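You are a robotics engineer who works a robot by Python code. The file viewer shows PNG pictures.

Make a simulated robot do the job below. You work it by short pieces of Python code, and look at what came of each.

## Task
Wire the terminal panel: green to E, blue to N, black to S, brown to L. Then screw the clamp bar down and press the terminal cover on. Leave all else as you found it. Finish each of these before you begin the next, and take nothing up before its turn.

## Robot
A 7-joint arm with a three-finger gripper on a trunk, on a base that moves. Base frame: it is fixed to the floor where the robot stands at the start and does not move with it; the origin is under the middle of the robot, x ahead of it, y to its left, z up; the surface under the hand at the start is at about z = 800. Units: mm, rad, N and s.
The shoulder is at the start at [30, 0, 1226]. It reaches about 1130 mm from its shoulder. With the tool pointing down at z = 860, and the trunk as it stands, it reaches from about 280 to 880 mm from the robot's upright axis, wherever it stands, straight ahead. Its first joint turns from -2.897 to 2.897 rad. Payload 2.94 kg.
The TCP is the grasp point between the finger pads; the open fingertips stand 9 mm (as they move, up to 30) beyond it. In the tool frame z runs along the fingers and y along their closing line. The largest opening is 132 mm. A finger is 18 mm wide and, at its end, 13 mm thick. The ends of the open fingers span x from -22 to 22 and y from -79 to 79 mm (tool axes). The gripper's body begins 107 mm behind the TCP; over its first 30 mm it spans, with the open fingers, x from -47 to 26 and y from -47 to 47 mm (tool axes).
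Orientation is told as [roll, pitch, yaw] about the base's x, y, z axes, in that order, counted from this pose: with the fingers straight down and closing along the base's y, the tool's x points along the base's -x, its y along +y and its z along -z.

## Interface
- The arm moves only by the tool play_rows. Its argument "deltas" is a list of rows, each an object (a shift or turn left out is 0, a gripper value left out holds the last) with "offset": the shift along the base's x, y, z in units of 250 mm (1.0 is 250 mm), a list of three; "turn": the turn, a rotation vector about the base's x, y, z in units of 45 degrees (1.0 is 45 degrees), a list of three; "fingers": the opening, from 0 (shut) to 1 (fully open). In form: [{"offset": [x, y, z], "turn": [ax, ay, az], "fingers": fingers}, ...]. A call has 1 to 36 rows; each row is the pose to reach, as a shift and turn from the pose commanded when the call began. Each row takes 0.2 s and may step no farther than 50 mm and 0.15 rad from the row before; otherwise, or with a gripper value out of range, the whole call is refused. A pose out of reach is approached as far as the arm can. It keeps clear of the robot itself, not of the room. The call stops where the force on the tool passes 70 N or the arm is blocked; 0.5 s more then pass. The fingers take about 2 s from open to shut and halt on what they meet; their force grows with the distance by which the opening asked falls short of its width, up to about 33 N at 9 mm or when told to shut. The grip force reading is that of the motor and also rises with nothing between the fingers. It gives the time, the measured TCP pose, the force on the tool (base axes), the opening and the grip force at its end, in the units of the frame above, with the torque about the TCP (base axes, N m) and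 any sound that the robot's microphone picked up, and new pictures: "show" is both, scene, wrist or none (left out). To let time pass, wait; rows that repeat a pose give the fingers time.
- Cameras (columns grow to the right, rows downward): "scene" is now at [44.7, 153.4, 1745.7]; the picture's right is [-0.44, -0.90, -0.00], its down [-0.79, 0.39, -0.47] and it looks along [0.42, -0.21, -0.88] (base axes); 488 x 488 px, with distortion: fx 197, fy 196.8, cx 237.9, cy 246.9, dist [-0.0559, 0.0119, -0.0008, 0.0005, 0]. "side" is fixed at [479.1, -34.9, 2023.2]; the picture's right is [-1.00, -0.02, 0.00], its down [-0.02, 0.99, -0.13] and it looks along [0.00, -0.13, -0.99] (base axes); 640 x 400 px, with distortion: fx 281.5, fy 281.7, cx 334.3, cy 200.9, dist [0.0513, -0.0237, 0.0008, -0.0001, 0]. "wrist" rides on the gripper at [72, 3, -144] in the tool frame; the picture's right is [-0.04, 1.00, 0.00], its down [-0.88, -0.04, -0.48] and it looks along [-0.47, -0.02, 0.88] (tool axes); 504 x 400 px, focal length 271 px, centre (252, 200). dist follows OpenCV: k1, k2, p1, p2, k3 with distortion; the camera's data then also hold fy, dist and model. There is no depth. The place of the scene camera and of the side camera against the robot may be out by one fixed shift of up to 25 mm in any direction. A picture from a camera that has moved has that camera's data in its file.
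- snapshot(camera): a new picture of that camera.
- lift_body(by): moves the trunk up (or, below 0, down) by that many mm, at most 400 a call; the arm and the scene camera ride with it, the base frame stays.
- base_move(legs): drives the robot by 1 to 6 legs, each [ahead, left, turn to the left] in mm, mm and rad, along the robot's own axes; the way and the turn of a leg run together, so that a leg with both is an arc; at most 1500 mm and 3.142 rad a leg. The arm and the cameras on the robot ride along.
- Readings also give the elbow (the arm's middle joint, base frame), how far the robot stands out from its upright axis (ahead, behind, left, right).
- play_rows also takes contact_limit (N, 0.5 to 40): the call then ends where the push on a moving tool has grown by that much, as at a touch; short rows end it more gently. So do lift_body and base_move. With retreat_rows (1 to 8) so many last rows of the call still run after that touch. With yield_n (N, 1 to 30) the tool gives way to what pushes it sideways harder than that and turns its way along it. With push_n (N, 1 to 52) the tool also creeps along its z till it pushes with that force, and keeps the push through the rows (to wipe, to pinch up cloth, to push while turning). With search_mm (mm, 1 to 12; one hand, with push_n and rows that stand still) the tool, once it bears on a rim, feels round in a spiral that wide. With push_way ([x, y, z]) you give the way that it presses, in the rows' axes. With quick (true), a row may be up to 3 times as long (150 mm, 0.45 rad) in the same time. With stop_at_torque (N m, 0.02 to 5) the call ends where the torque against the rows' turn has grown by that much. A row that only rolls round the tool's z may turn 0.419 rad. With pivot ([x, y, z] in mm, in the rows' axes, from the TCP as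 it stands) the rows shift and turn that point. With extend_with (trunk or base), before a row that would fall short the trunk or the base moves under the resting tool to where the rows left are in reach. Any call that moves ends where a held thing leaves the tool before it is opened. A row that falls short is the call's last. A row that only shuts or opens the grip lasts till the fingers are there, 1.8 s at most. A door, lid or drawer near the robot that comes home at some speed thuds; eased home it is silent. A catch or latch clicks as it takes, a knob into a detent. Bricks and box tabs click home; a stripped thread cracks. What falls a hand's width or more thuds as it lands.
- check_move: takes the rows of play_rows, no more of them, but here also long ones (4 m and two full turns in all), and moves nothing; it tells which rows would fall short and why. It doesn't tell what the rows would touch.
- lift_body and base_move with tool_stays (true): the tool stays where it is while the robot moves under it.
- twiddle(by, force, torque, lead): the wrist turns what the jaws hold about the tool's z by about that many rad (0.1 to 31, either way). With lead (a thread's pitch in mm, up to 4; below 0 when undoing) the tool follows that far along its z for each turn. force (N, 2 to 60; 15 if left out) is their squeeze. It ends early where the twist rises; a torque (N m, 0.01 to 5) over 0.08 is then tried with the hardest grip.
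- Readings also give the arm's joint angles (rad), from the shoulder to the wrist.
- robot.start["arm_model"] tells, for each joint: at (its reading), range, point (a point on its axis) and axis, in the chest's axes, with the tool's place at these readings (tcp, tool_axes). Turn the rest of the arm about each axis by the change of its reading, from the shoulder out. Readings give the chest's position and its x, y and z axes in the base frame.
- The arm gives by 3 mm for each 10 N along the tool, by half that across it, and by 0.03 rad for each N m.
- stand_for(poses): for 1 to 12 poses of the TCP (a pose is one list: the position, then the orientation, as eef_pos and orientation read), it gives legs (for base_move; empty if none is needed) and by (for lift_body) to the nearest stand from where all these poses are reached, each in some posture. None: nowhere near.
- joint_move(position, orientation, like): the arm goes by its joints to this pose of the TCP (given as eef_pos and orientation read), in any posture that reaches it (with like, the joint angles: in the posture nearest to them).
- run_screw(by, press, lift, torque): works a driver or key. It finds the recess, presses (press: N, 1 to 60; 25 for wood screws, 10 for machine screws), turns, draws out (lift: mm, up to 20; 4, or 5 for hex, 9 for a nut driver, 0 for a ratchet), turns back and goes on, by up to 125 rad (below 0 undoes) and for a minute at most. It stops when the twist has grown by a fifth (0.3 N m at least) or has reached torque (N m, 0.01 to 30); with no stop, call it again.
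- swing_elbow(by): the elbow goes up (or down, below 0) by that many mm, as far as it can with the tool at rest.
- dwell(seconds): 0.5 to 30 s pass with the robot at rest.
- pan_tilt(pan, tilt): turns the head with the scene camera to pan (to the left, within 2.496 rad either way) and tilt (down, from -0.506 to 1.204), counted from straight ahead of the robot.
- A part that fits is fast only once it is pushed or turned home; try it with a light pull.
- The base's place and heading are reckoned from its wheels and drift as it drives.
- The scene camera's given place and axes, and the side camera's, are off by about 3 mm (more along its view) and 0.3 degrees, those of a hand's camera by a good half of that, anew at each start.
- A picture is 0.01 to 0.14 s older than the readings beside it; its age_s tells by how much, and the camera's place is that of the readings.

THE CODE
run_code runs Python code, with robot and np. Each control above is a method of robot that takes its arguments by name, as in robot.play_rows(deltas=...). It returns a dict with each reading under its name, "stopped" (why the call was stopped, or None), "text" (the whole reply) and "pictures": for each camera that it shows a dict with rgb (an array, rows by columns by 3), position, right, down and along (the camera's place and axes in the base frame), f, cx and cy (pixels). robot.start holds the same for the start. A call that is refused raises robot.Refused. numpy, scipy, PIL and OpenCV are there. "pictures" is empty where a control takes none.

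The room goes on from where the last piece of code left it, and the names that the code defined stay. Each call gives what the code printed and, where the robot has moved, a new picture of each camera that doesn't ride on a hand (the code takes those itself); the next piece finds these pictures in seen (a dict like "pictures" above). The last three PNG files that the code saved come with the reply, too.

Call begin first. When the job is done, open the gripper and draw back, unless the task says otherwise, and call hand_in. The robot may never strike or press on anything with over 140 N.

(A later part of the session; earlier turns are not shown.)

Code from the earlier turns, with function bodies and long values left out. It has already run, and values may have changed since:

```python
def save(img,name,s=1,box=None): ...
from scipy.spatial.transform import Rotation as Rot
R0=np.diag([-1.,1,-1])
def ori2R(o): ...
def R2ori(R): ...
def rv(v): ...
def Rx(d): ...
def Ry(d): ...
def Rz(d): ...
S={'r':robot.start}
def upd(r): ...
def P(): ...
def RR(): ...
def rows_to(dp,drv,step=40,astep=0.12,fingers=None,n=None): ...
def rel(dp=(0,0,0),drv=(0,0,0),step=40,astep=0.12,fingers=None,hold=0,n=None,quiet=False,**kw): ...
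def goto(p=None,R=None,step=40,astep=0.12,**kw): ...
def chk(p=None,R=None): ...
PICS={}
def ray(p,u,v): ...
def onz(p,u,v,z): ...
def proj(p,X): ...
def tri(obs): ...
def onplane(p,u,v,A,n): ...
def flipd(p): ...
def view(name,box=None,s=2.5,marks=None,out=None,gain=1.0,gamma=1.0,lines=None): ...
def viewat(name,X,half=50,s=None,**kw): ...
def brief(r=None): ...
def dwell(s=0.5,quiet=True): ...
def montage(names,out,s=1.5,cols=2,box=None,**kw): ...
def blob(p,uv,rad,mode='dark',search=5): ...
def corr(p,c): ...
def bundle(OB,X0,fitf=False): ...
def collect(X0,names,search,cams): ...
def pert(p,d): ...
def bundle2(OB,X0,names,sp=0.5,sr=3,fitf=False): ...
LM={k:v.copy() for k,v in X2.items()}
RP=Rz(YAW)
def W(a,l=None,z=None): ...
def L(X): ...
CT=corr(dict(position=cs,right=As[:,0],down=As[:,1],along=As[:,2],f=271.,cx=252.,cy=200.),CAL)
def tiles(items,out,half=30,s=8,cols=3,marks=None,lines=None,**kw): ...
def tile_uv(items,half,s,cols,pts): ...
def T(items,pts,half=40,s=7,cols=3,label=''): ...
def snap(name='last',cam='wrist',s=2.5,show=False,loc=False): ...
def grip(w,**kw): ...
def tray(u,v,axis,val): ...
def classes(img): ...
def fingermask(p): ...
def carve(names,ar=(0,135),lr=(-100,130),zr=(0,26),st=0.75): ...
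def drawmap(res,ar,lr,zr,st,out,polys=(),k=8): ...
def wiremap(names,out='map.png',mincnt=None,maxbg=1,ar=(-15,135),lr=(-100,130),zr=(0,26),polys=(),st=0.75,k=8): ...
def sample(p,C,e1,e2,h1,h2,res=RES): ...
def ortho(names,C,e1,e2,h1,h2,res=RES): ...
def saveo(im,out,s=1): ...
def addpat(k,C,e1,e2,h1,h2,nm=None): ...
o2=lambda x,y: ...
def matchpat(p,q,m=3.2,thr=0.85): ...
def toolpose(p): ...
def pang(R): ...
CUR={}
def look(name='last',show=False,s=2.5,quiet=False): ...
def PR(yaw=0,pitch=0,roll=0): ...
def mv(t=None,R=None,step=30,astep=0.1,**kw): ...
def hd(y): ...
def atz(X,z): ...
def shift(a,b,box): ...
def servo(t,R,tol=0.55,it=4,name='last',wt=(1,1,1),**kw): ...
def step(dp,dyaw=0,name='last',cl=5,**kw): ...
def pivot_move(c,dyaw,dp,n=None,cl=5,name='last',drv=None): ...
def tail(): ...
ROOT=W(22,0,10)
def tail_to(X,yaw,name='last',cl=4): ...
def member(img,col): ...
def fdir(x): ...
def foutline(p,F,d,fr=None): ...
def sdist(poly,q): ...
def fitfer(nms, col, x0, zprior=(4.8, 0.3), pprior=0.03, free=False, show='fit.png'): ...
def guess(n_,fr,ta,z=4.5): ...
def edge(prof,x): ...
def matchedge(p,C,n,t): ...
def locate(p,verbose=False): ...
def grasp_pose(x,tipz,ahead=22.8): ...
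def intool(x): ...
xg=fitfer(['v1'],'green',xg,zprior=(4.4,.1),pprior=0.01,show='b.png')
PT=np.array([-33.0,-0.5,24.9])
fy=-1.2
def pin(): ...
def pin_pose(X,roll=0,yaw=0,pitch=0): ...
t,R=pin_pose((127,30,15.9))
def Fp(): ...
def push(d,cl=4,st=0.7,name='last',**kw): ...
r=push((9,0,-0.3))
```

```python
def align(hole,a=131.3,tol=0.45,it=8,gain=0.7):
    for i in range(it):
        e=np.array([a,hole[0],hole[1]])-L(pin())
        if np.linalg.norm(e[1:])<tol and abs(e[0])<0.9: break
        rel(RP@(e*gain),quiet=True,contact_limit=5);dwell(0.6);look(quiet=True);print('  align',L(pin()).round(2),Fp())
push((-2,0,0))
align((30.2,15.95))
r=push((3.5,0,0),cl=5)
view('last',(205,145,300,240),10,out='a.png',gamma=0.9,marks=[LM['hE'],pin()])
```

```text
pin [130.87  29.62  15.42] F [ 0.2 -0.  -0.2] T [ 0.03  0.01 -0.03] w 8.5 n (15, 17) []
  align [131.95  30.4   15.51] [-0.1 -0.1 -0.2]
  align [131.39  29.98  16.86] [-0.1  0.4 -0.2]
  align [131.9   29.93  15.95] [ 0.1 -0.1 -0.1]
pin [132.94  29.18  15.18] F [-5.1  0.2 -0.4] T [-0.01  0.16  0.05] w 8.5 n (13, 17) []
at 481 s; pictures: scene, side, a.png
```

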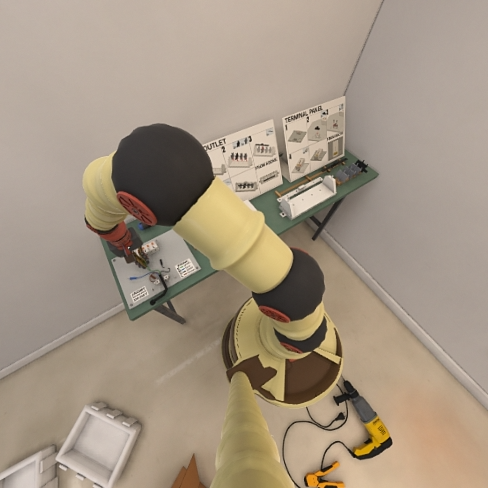

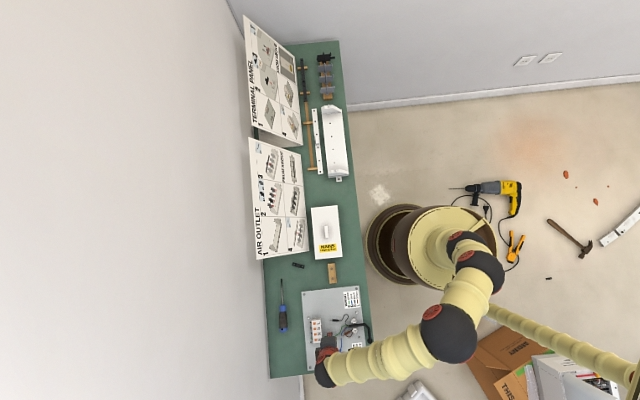

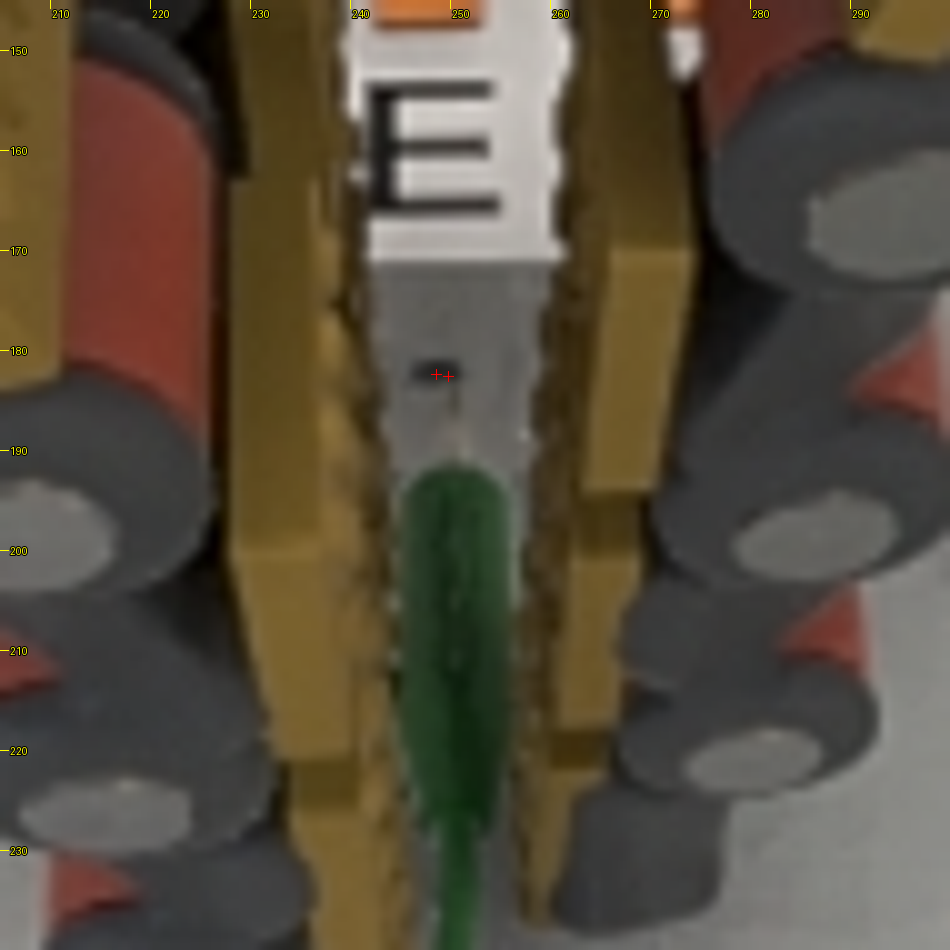

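```python
PT=np.array([-33.0,-0.8,24.9])
push((0,1.1,0.8),cl=5,st=0.5)
view('last',(225,165,275,205),16,out='a.png',gamma=0.7,marks=[LM['hE'],pin()])
```

```text
pin [133.31  29.97  14.88] F [-7.4  0.2  1. ] T [-0.01  0.14 -0.04] w 8.5 n (14, 16) []
at 487 s; pictures: scene, side, a.png
```

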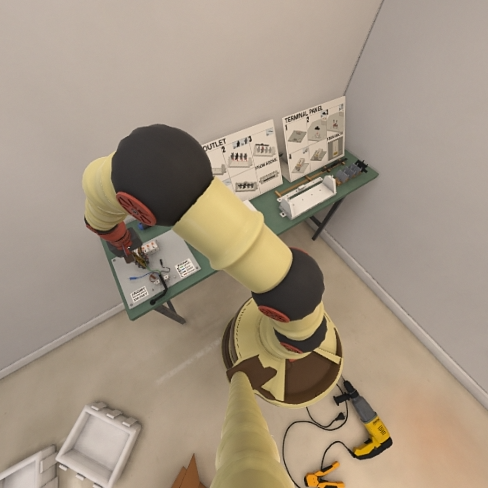

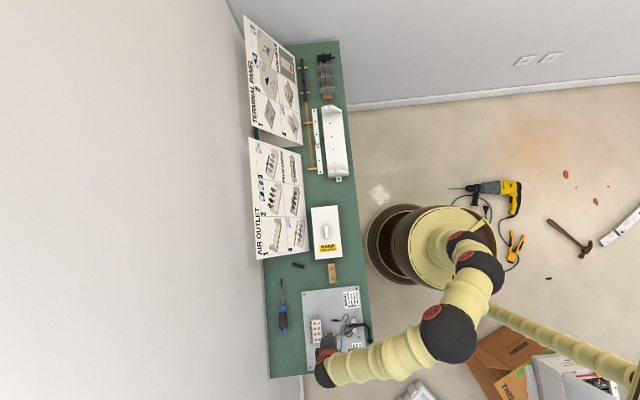

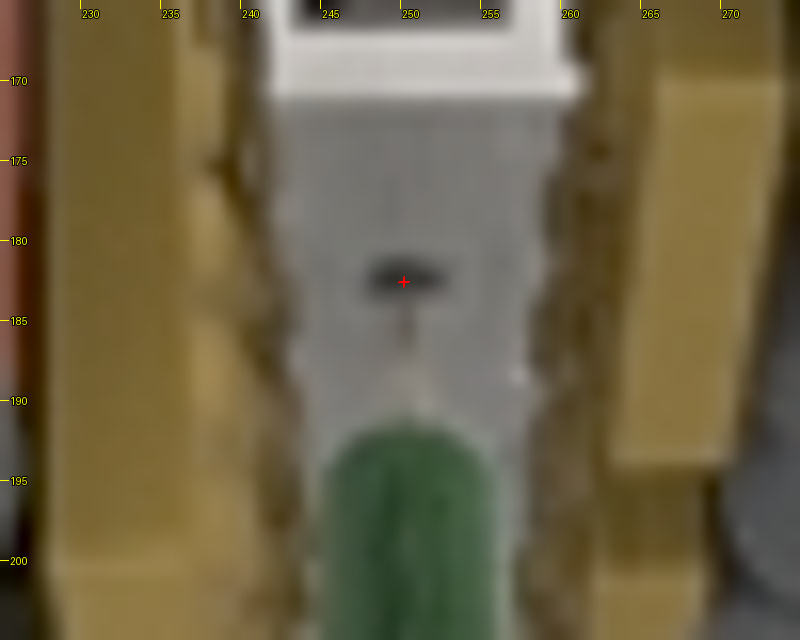

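```python
push((-0.4,0,1.2),cl=5,st=0.5)
view('last',(225,165,275,205),16,out='a.png',gamma=0.7,marks=[LM['hE'],pin()])
```

```text
pin [135.23  30.08  16.43] F [-0.5 -0.5 -3.4] T [-0.01  0.08 -0.06] w 8.5 n (12, 17) []
at 493 s; pictures: scene, side, a.png
```

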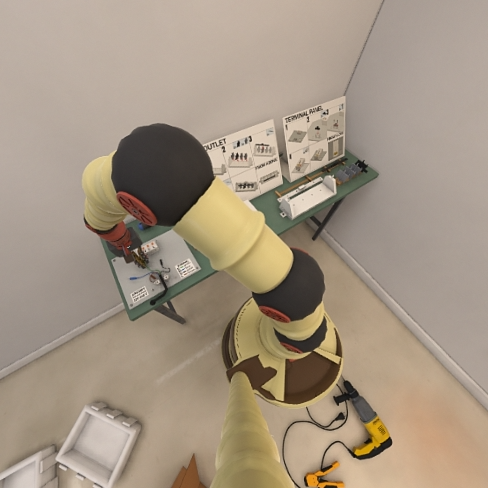

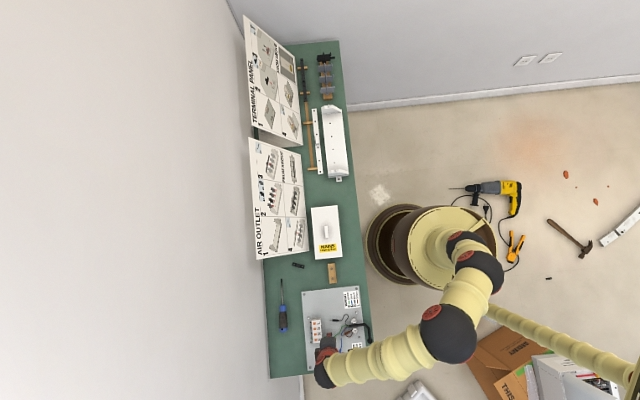

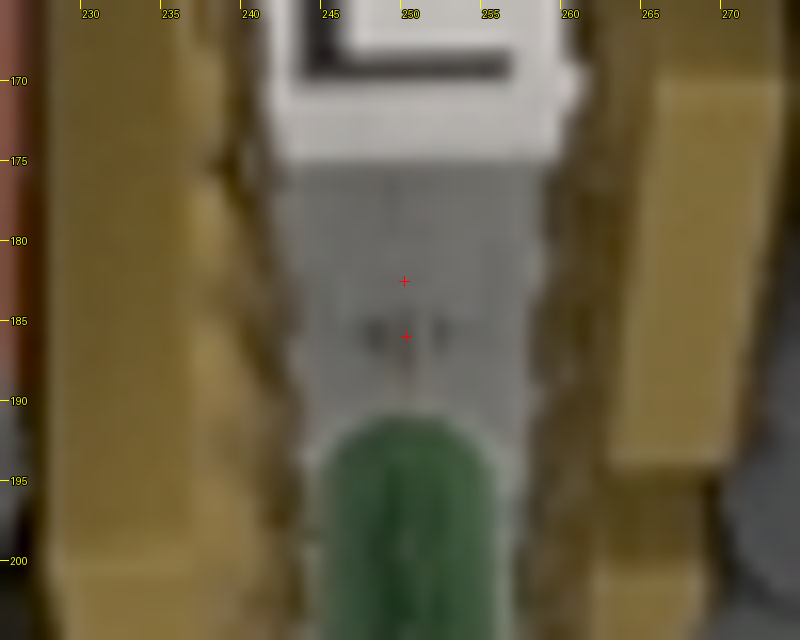

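```python
def insert_step(da,cl=12):
    F=Fp();return push((da,np.clip(F[1]*0.12,-.5,.5),np.clip(F[2]*0.18,-.7,.7)),cl=cl,st=0.7)
for i in range(3):
    r=insert_step(2.5)
    if r['stopped'] or Fp()[0]<-12: break
view('last',(225,165,275,215),16,out='a.png',gamma=0.7,marks=[LM['hE'],pin()])
```

```text
pin [136.64  30.12  16.44] F [-2.8 -1.8 -0.7] T [-0.08  0.13 -0.03] w 8.5 n (11, 16) []
pin [137.71  30.13  16.37] F [-6.3 -2.  -0.2] T [-0.08  0.17 -0.09] w 8.5 n (9, 17) []
pin [138.94  30.1   16.32] F [-9.7 -0.6  0.4] T [-0.05  0.21 -0.07] w 8.5 n (9, 17) []
at 506 s; pictures: scene, side, a.png
```

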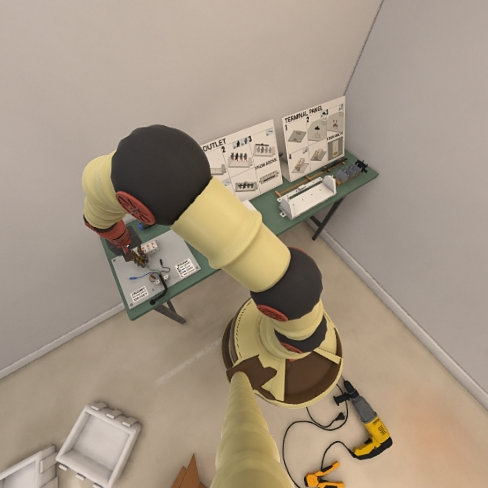

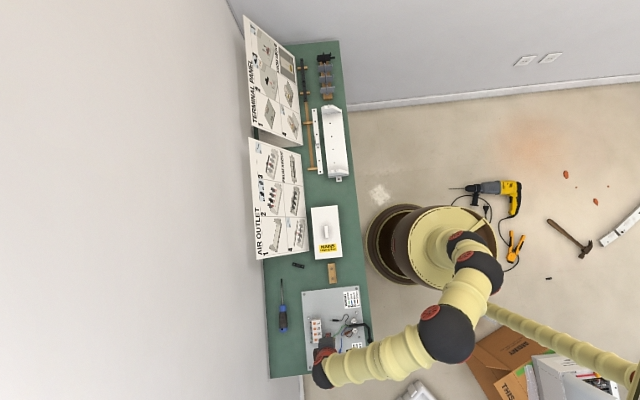

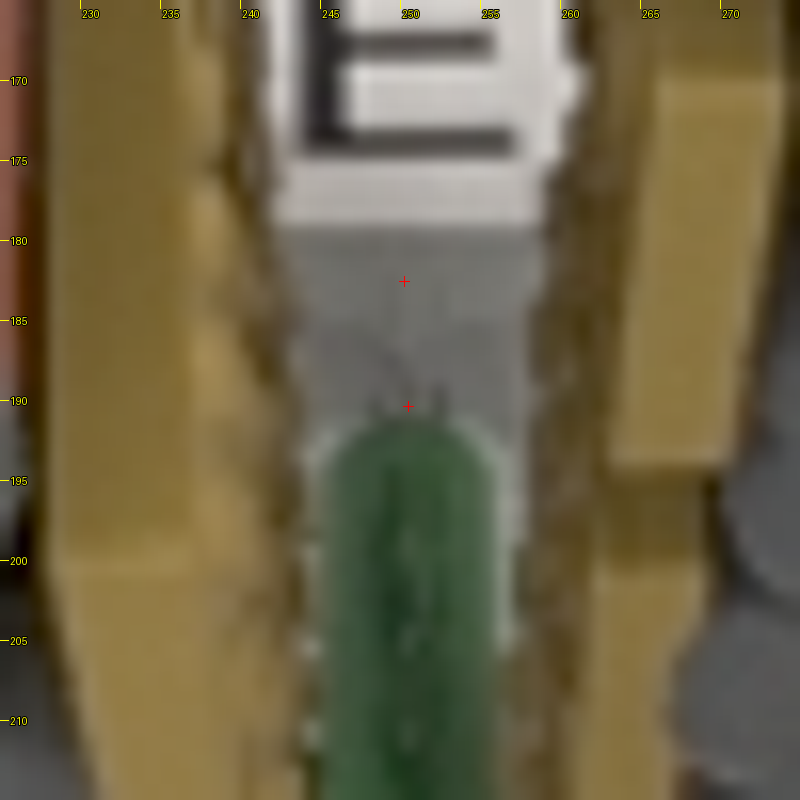

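```python
for i in range(3):
    r=insert_step(2.0,cl=10)
    print([k for k in r if k not in robot.start])
    if r['stopped'] or Fp()[0]<-18 or L(pin())[0]>142.3: break
view('last',(225,165,275,215),16,out='a.png',gamma=0.7,marks=[LM['hE'],pin()])
```

```text
pin [141.39  30.07  16.07] F [-9.4 -0.2  0.3] T [-0.01  0.21 -0.01] w 8.5 n (9, 17) []
["joints allow a turn about the tool's z of"]
pin [142.48  30.    15.91] F [-9.6 -0.8  0.3] T [-0.01  0.15 -0.01] w 8.5 n (9, 17) [('heard', 'snap')]
["joints allow a turn about the tool's z of"]
at 516 s; pictures: scene, side, a.png
```

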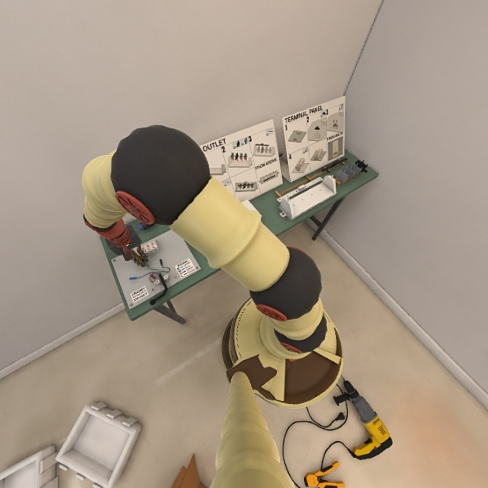

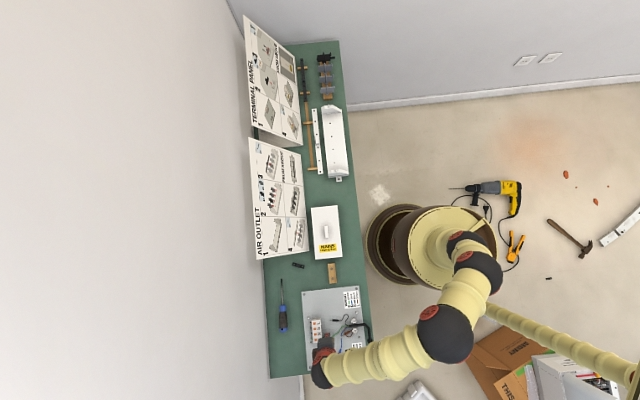

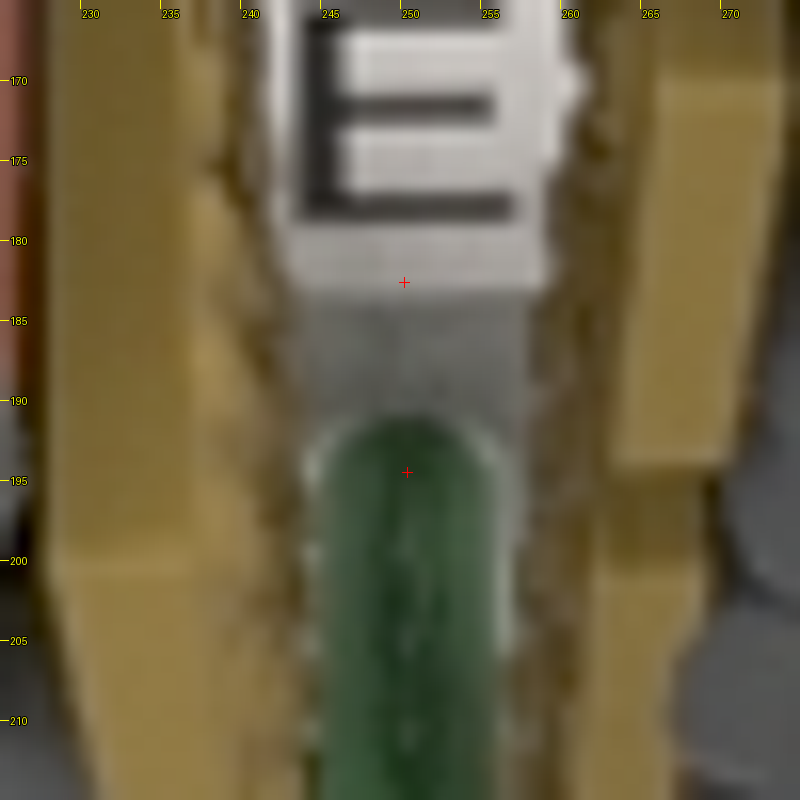

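```python
push((-3.2,0,0),cl=14)
push((-2,0,0),cl=6)
```

```text
pin [142.66  29.9   15.91] F [-2.7 -0.2 -4. ] T [ 0.01  0.11 -0.01] w 8.5 n (9, 16) []
pin [142.65  29.86  15.94] F [ 3.1  0.7 -6.4] T [0.03 0.09 0.06] w 8.5 n (9, 17) []
at 525 s; pictures: scene, side
```

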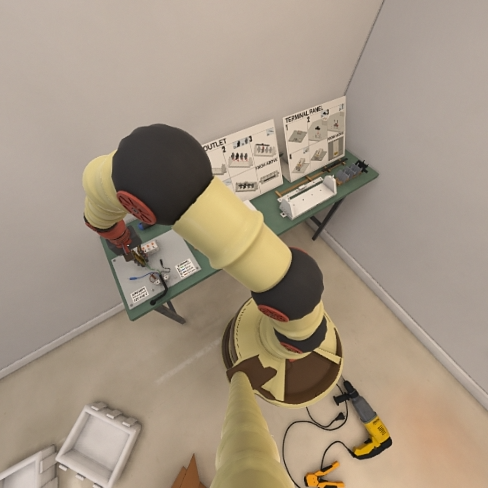

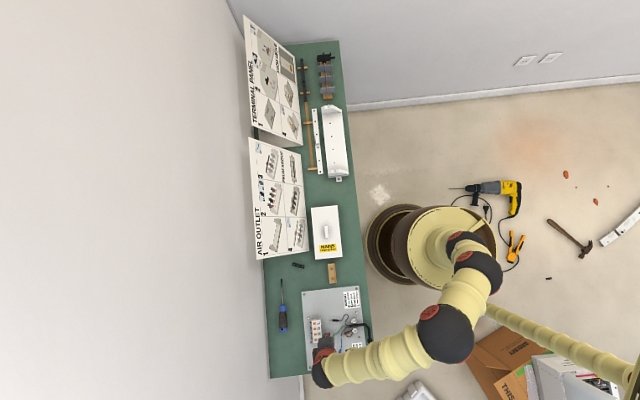

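```python
push((0.3,0,-1.2),cl=8)
grip(18);rel(RP@np.array([-3,0,0]),quiet=True);rel([0,0,35],step=5,contact_limit=4,quiet=True);grip(50)
goto(W(70,40,80),PR(0),quiet=True);dwell();look('v1',show=True)
```

```text
pin [142.63  29.83  16.07] F [ 4.2 -0.5 -3. ] T [-0.04 -0.06 -0.01] w 7.7 n (9, 17) []
t 533.0 p [502.1, 358.9, 846.8] o [0.005, -0.001, 0.138] F [0.8, 0.4, -1.0] T [0.0, 0.02, -0.02] w 17.4 gf 0.0  [('mean force', [-0.55, -0.29, 0.22])]
t 537.9 p [496.8, 358.6, 882.2] o [0.002, 0.0, 0.139] F [-0.2, -0.5, 0.3] T [0.03, 0.02, -0.02] w 49.9 gf 0.1  [('mean force', [-0.06, 0.12, 0.1])]
v1 TCP(panel) [68.   39.74 81.34] rpy [ 0.22  0.1  -0.24] n (39, 18) rms 0.06 | read [68.2 40.2 82. ]
at 542 s; pictures: scene, side, v1.png
```

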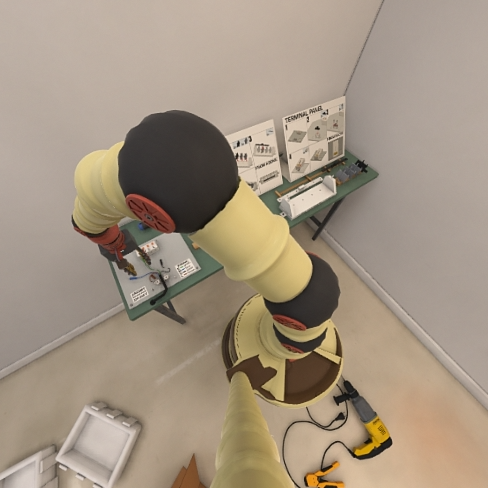

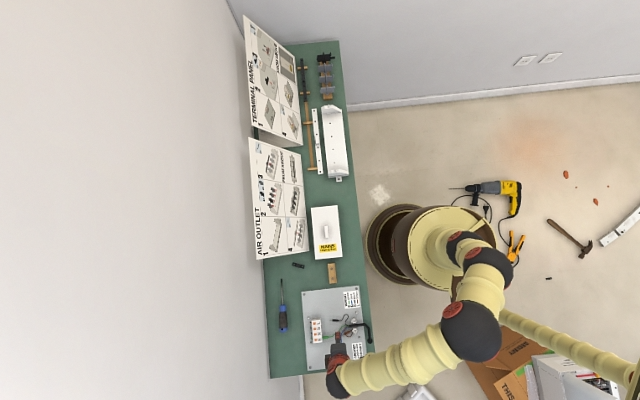

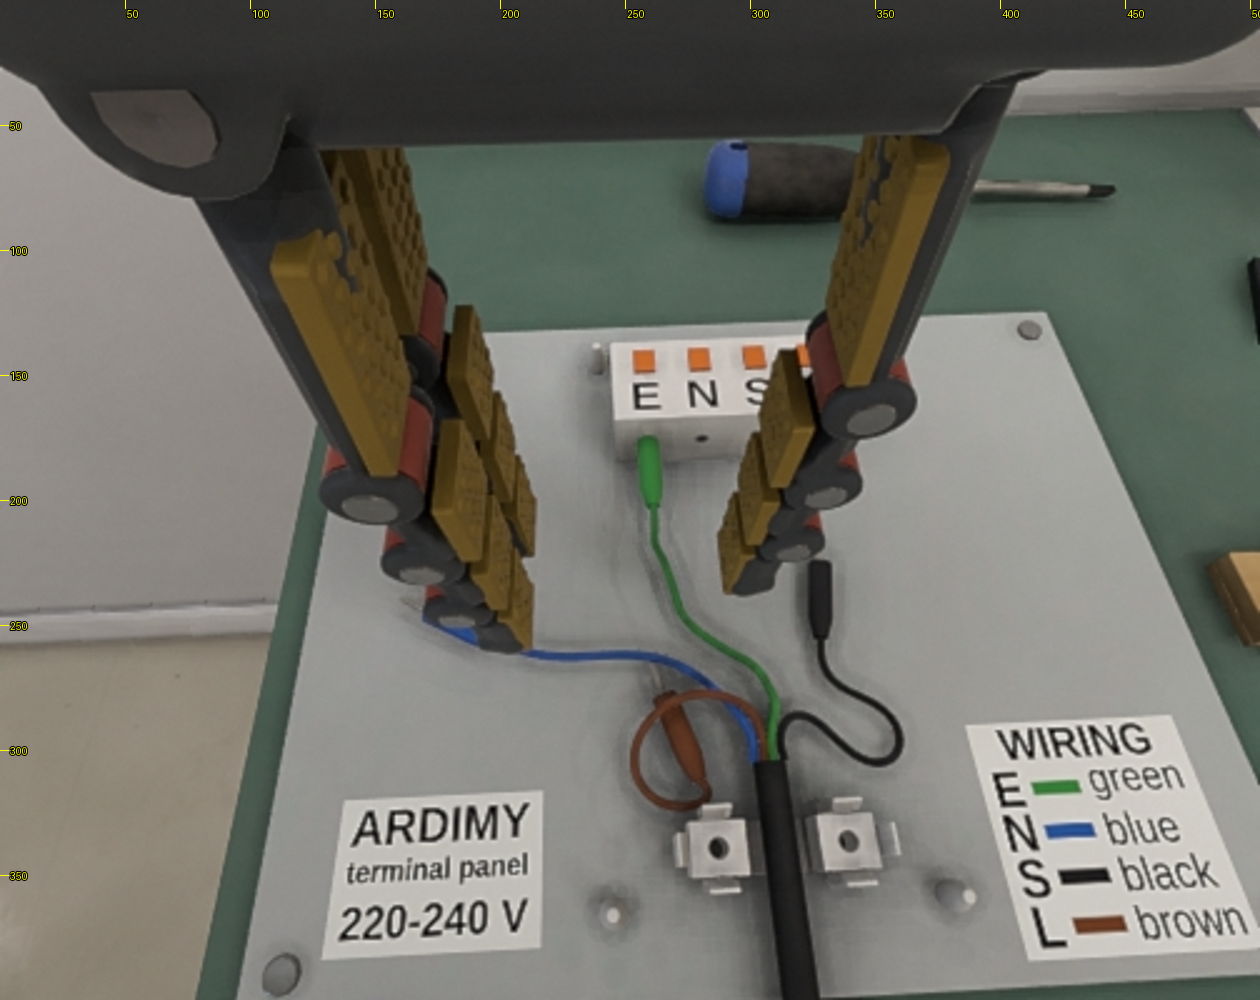

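```python
xgs=fitfer(['v1'],'green',[132.5,30,16,0,0],zprior=(16,.1),pprior=0.01,show=None)
grip(30)
goto(W(70,90,60),PR(65),quiet=True);dwell();look('v1')
view('v1',(170,150,340,320),6,out='a.png',gamma=0.8)
```

```text
green front [131.88  29.91  16.  ] heading 0.8 pitch -0.0 [] cost 0.04
t 546.4 p [457.2, 364.0, 887.5] o [0.003, 0.003, 0.117] F [0.1, -0.3, -0.1] T [-0.01, -0.02, -0.04] w 29.7 gf 0.1  [('mean force', [-0.17, -0.32, 0.15])]
v1 TCP(panel) [73.47 89.53 58.64] rpy [ 0.29 -0.2  64.87] n (23, 12) rms 0.05 | read [73.1 91.5 57.8]
at 551 s; pictures: scene, side, a.png
```

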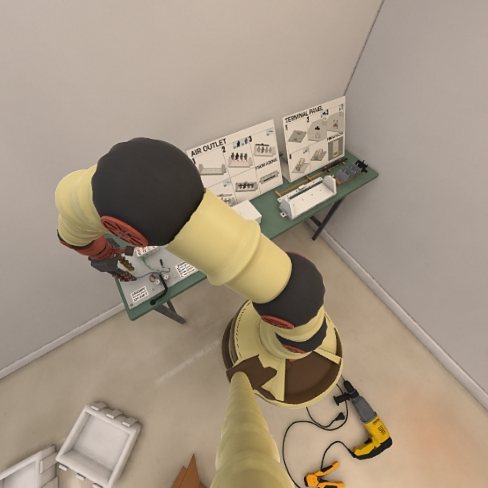

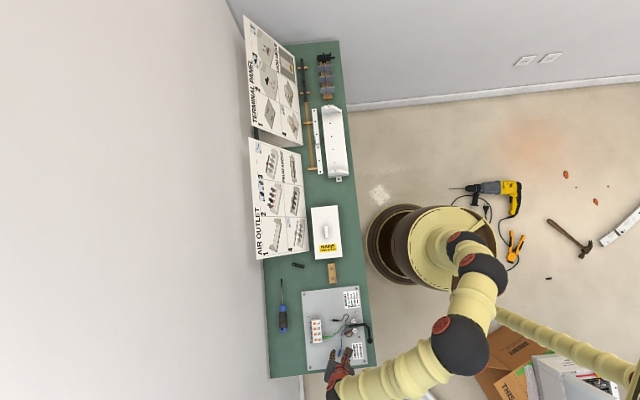

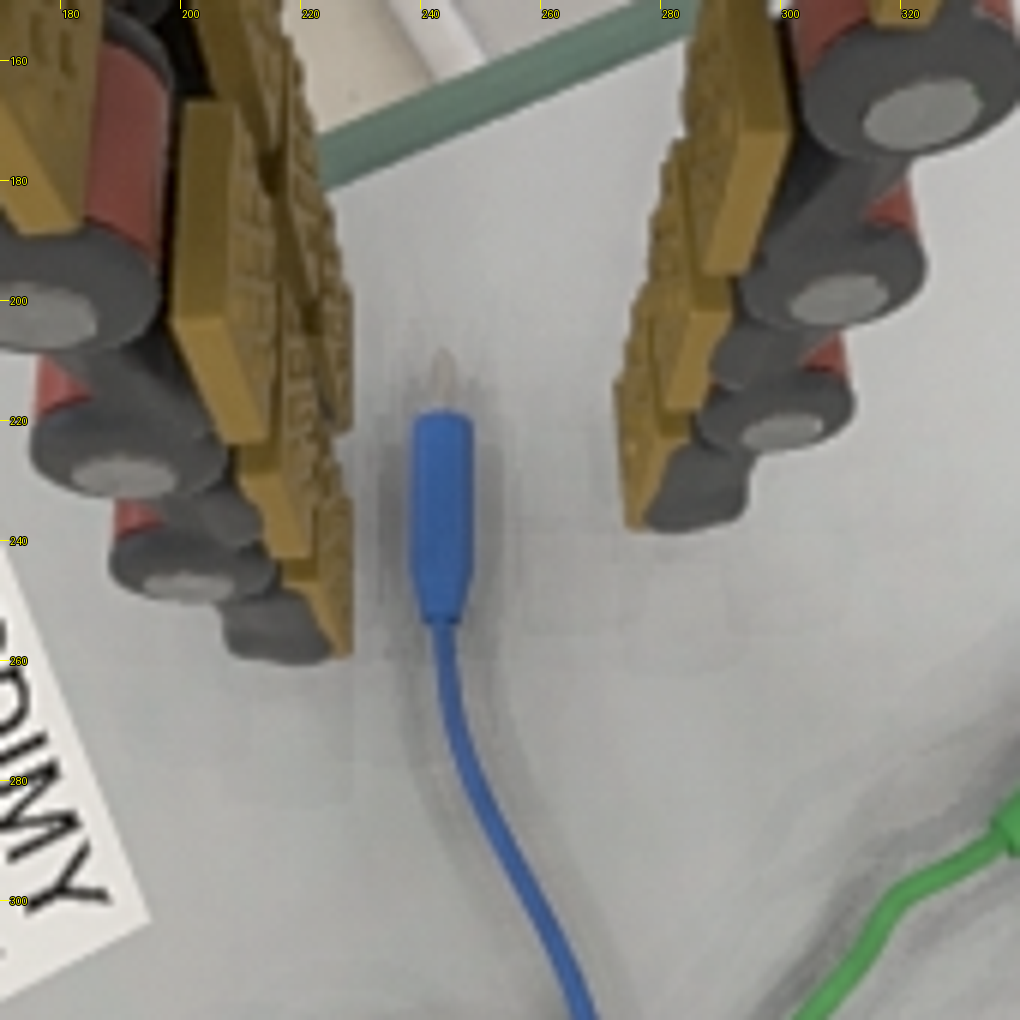

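```python
def refit(x,col,show=None,z=4.4):
    look('v1',quiet=True);x=fitfer(['v1'],col,x,zprior=(z,.1),pprior=0.01,show=show);intool(x);return x
xb=np.array(guess('v1',(243.7,220.5),(243.2,252.5)))
xb=refit(xb,'blue')
grip(17)
t,R=grasp_pose(xb,12);mv(t,R,step=5,contact_limit=4,quiet=True);dwell();xb=refit(xb,'blue')
t,R=grasp_pose(xb,1.8,23.0);mv(t,R,step=2,contact_limit=4,quiet=True);dwell(0.5,False);xb=refit(xb,'blue')
print(L(CUR['t']))
view('v1',(190,170,320,300),7,out='a.png',gamma=0.8)
```

```text
guess [ 75.6 106.9   4.5] len 26.0 head 62.5
blue front [ 75.44 106.92   4.41] heading 63.2 pitch 0.0 [] cost 0.03
in tool: front [-16.39   5.33  54.32] yaw -1.7 pitch -0.2
t 556.6 p [457.2, 415.4, 864.1] o [0.004, -0.004, 1.25] F [-0.1, -1.3, -0.4] T [-0.01, 0.0, -0.01] w 16.9 gf 0.1  [('mean force', [-0.01, 0.25, -0.19])]
blue front [ 75.57 107.     4.42] heading 63.1 pitch 0.1 [] cost 0.05
in tool: front [-23.99   0.43  34.83] yaw -0.3 pitch 0.3
t 563.7 p [450.0, 411.6, 835.2] o [-0.001, -0.004, 1.217] F [-0.5, -0.1, -0.1] T [0.02, 0.0, -0.01] w 16.9 gf 0.0  [('mean force', [-0.06, 0.34, -0.25])]
blue front [ 75.76 107.01   4.41] heading 62.3 pitch 0.1 [] cost 0.06
in tool: front [-22.74  -1.01  24.6 ] yaw -0.5 pitch -0.1
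[64.45146435 87.14321137 28.90579359]
at 565 s; pictures: scene, side, a.png
```

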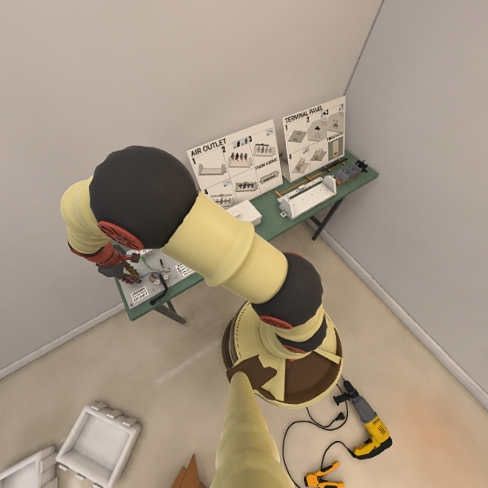

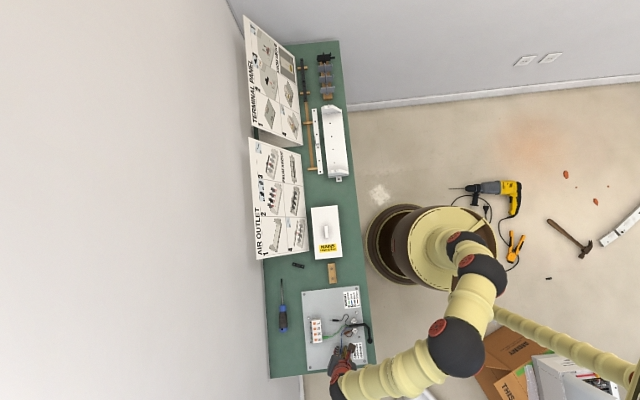

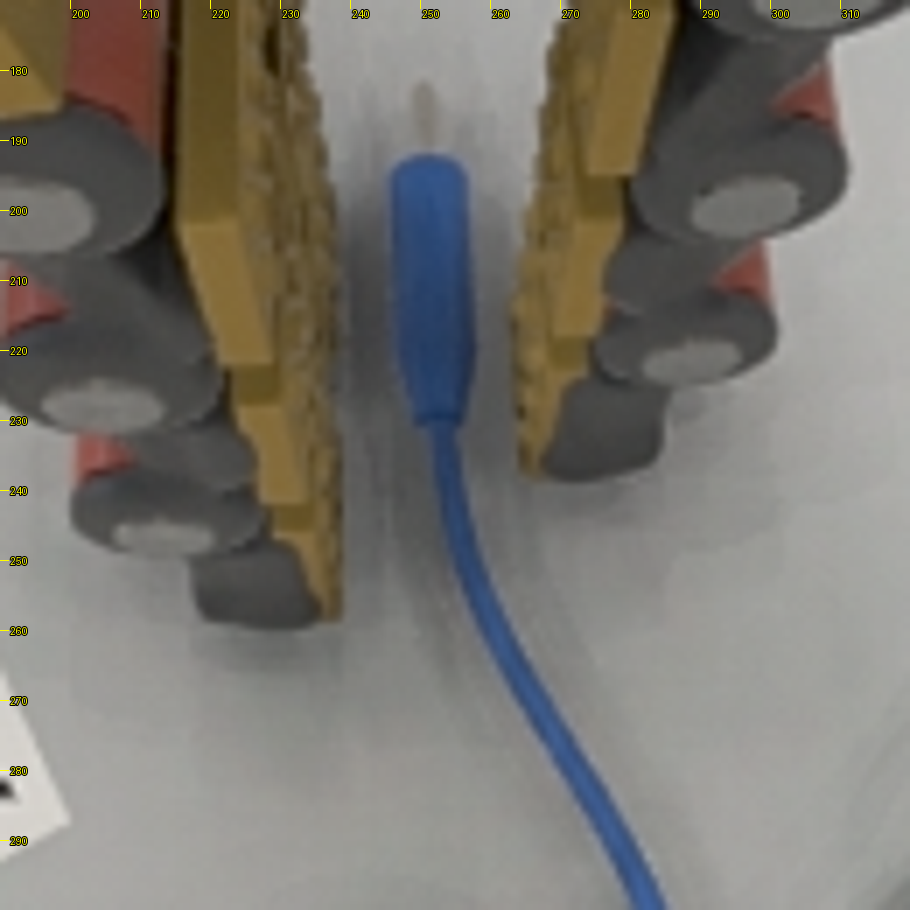

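```python
grip(1.5);dwell(0.5);xb=refit(xb,'blue');FT,DT=intool(xb)
step(hd(63)*-8+[0,0,18],name='v2')
montage(['v1','v2'],'a.png',s=10,box=(220,170,280,250),gamma=0.8)
```

```text
t 569.0 p [449.4, 411.1, 835.0] o [0.001, -0.002, 1.217] F [0.3, -0.7, -0.4] T [0.03, 0.03, 0.0] w 8.1 gf 33.4  [('mean force', [0.05, -0.13, -0.17])]
blue front [ 76.03 107.39   4.48] heading 60.1 pitch 0.8 [] cost 0.27
in tool: front [-23.04  -0.62  24.54] yaw -2.8 pitch 0.6
in tool: front [-23.04  -0.62  24.54] yaw -2.8 pitch 0.6
v2 TCP [61.4 79.7 47.8] rpy [ 0.  -0.1 62.9] F(panel) [ 0.   0.1 -0.2] w 8.1 gf 32.9 n (24, 11)
at 576 s; pictures: scene, side, a.png
```

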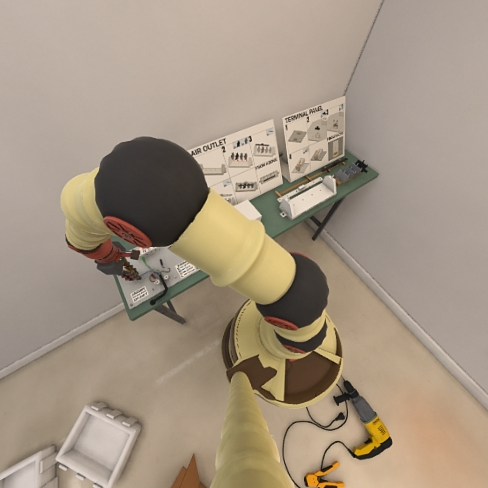

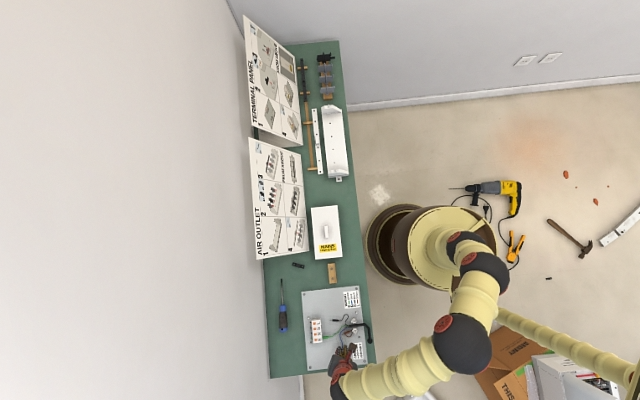

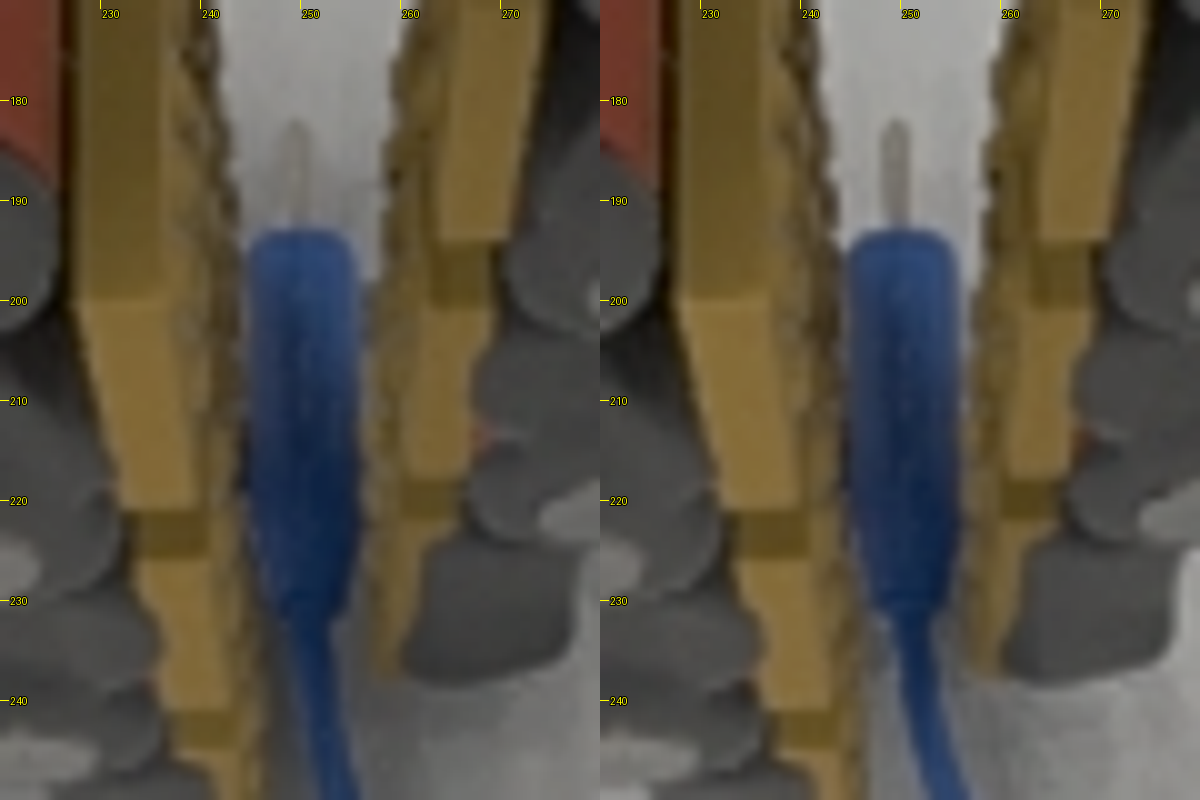

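```python
def tr2(u,v,axis,val):
    o,d=ray(CT,u,v);return o+d*(val-o[axis])/d[axis]
PT=tr2(249.5,182.0,2,24.0);TL=tr2(250.5,230,2,25.0);d=PT-TL;fy=np.degrees(np.arctan2(d[1],-d[0]));print(PT,TL,np.linalg.norm(d),fy)
def tail(): return CUR['t']+CUR['R']@TL
def pin_to(X,roll=0,yaw=0,pitch=0,name='last',cl=4):
    t,R=pin_pose(X,roll,yaw,pitch);c=pin()
    r=pivot_move(c,0,W(X)-c,cl=cl,name=name,drv=Rot.from_matrix(R@CUR['R'].T).as_rotvec())
    print('  pin',L(pin()).round(1),'tail',L(tail()).round(1),'dist',np.linalg.norm(tail()-ROOT).round(1));return r
pin_to((100,80,36),0,40,name='s1')
pin_to((118,35,38),10,10,name='s2')
pin_to((122,10,34),26,0,name='s3')
montage(['s1','s2','s3'],'a.png',s=2.4,box=(130,130,380,400),cols=3)
```

```text
[-32.98353598  -0.23389282  24.        ] [ 3.739135    0.47018712 25.        ] 36.743030528790484 -1.098391427460913
s1 TCP [74.1 60.  59.5] rpy [-0.4  0.2 41.5] F(panel) [0.1 0.2 0.2] w 8.1 n (26, 14) q7 -0.103
  pin [99.  81.5 35.3] tail [71.  57.7 34.5] dist 79.6
s2 TCP [85.3 24.  59. ] rpy [ 9.9 -2.  10.7] F(panel) [-0.1  0.1  0.2] w 8.1 n (20, 13) q7 0.094
  pin [117.8  34.1  36.4] tail [81.6 28.1 34.3] dist 70.2
s3 TCP [90.3 -0.5 56. ] rpy [25.8 -0.6  0.6] F(panel) [-0.1 -0.3  0.2] w 8.1 n (16, 14) q7 -0.298
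  pin [123.4  10.1  34.6] tail [86.6 10.8 33.7] dist 69.7
at 596 s; pictures: scene, side, a.png
```

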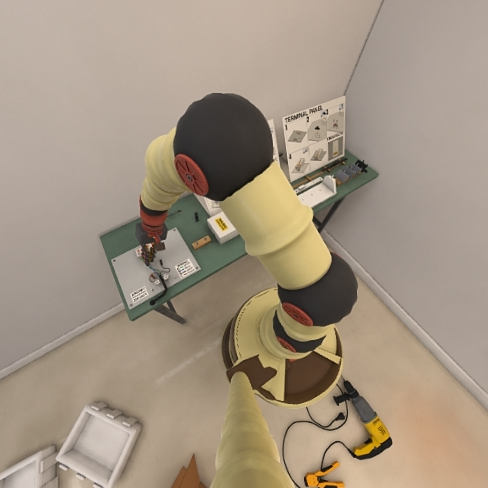

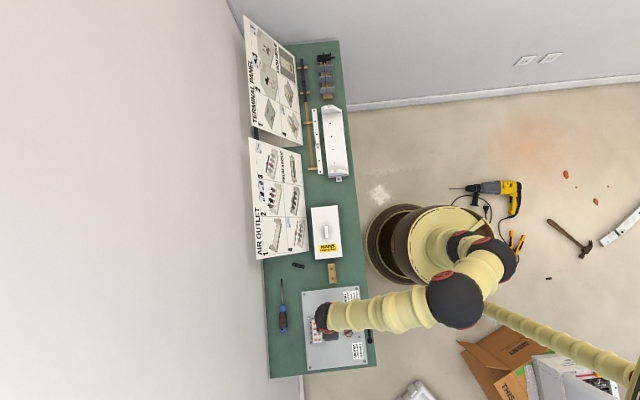

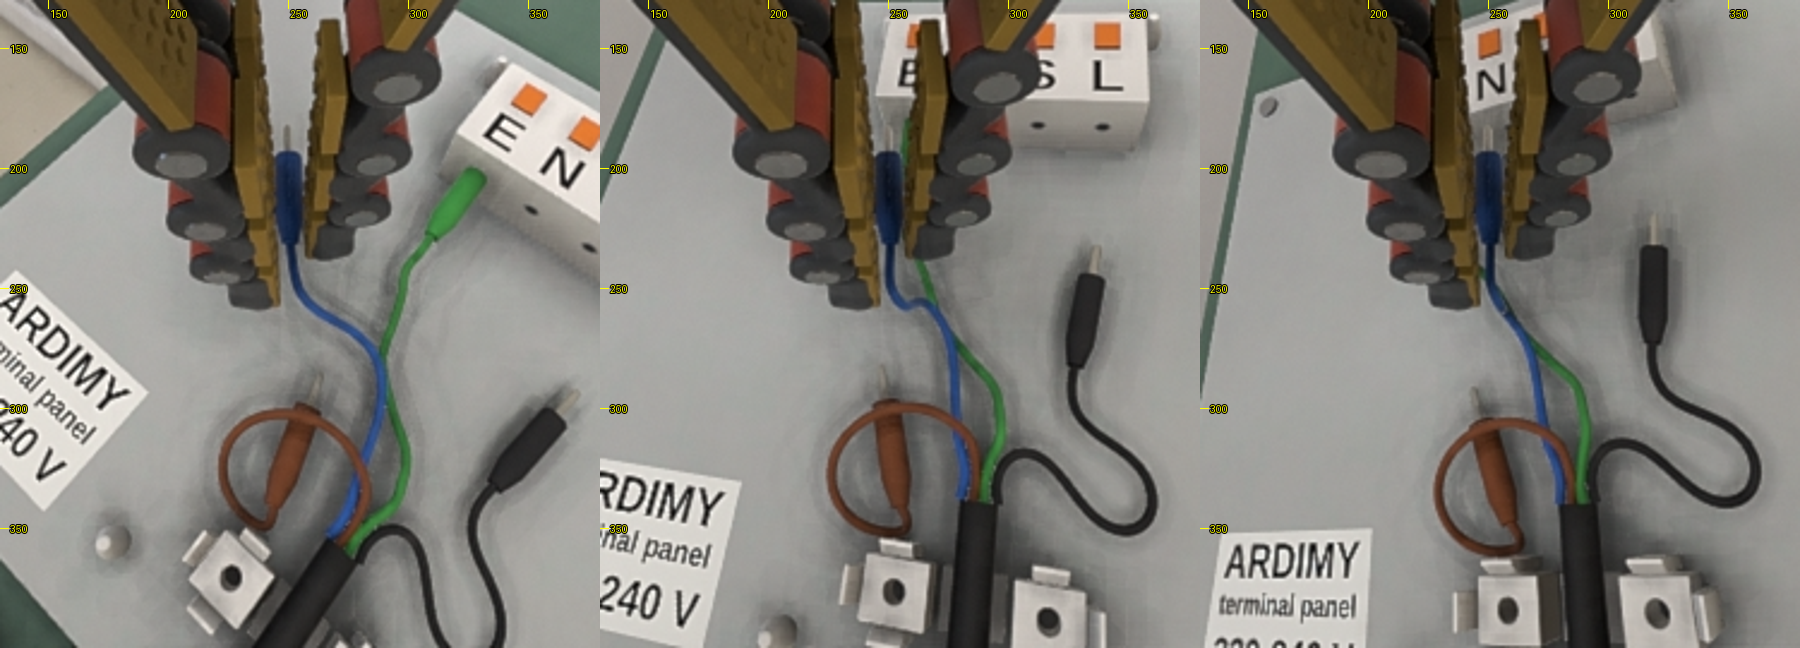

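```python
pin_to((126,10,16.2),26,0,pitch=1.5)
t,R=pin_pose((128,10.2,16.2),26,0,1.5);servo(t,R,step=2,contact_limit=4,it=2)
print(L(pin()))
push((3,0,0));
view('last',(205,145,300,260),9,out='a.png',gamma=0.8,marks=[LM['hN'],pin()])
```

```text
last TCP [93.6 -1.6 38.6] rpy [26.3  0.5  1.6] F(panel) [0.1 0.2 0.5] w 8.1 n (14, 8) q7 -0.339
  pin [126.1   9.7  16.7] tail [89.4  9.7 16.5] dist 68.4
servo 2 TCP [95.93 -0.8  38.04] err [ 0.27  0.24 -0.33] rpy [25.88  0.95  1.63] n (12, 12) F [0.16, -0.2, 0.44]
[128.24551366  10.39037787  15.80697801]
pin [130.55  10.07  16.76] F [-0.  -0.2  0. ] T [-0.03  0.01 -0.03] w 8.1 n (9, 13) []
at 613 s; pictures: scene, side, a.png
```

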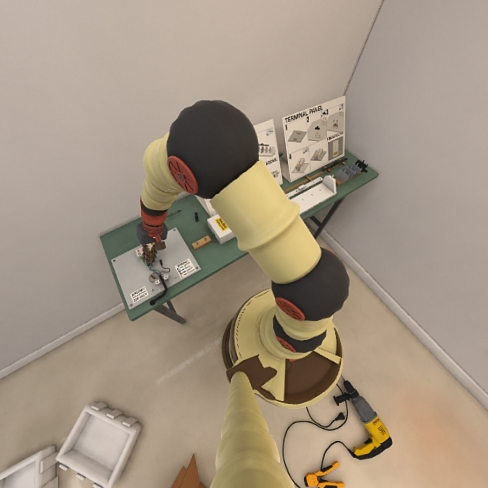

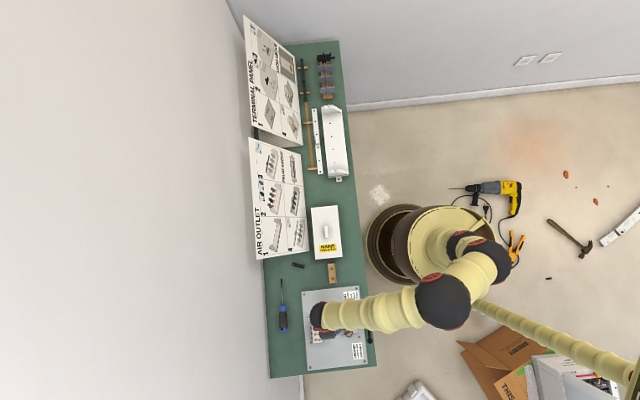

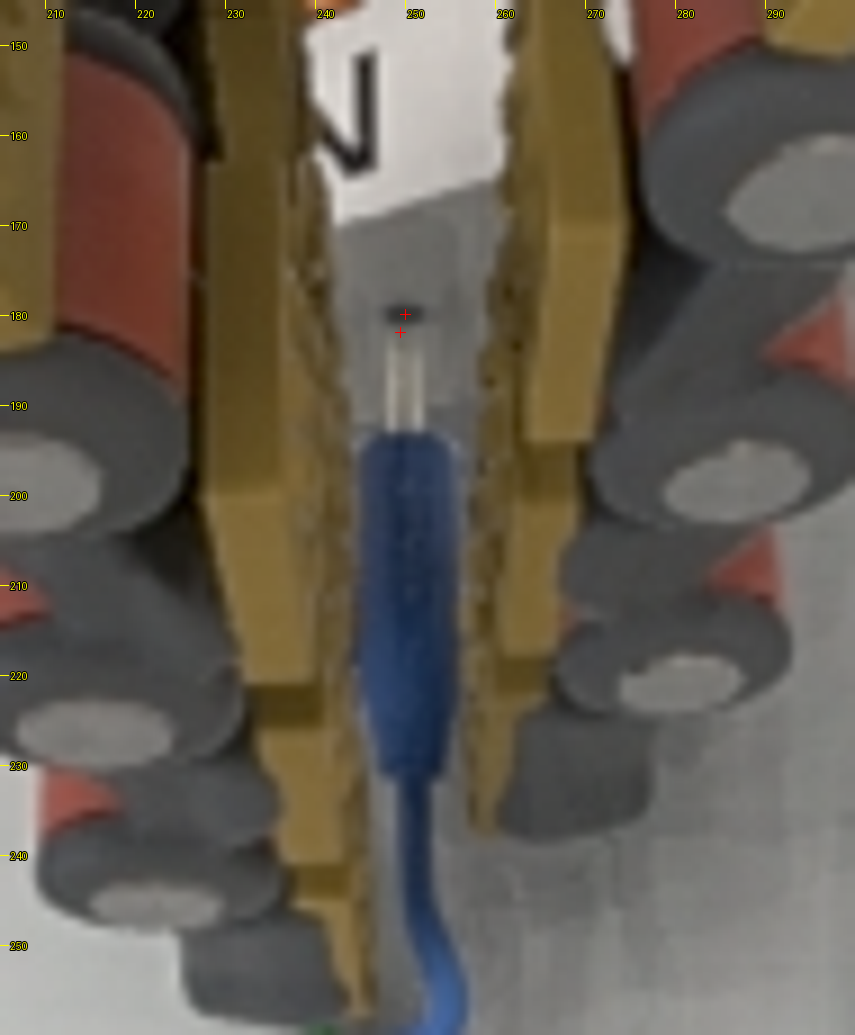

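```python
def creep(hole,n=5,da=1.0):
    for i in range(n):
        q=L(pin());F=Fp()
        if q[0]>134.8: return True
        e=np.array(hole)-q[1:]
        d=da if F[0]>-2.5 else (0 if F[0]>-5 else -0.7)
        push((d,*(np.clip(0.7*e,-0.8,0.8))),cl=5,st=0.6)
    return L(pin())[0]>134.8
creep((10.05,15.95),6)
view('last',(225,165,275,215),16,out='a.png',gamma=0.7,marks=[LM['hN'],pin()])
```

```text
pin [132.02   9.44  16.04] F [-0.3  0.4  0. ] T [-0.   -0.04  0.  ] w 8.1 n (9, 10) []
pin [133.38  10.5   15.86] F [-0.9  0.3  2.1] T [ 0.04 -0.02  0.01] w 8.1 n (8, 14) []
pin [133.38  10.45  15.83] F [-1.1  0.2  2. ] T [ 0.06 -0.05  0.01] w 8.1 n (8, 10) []
pin [134.04  10.41  15.93] F [-1.2  0.8 -0. ] T [-0.01  0.07 -0.02] w 8.1 n (8, 12) []
pin [135.57  10.34  15.83] F [-2.   2.2 -0.2] T [0.04 0.07 0.09] w 8.1 n (8, 11) []
at 631 s; pictures: scene, side, a.png
```

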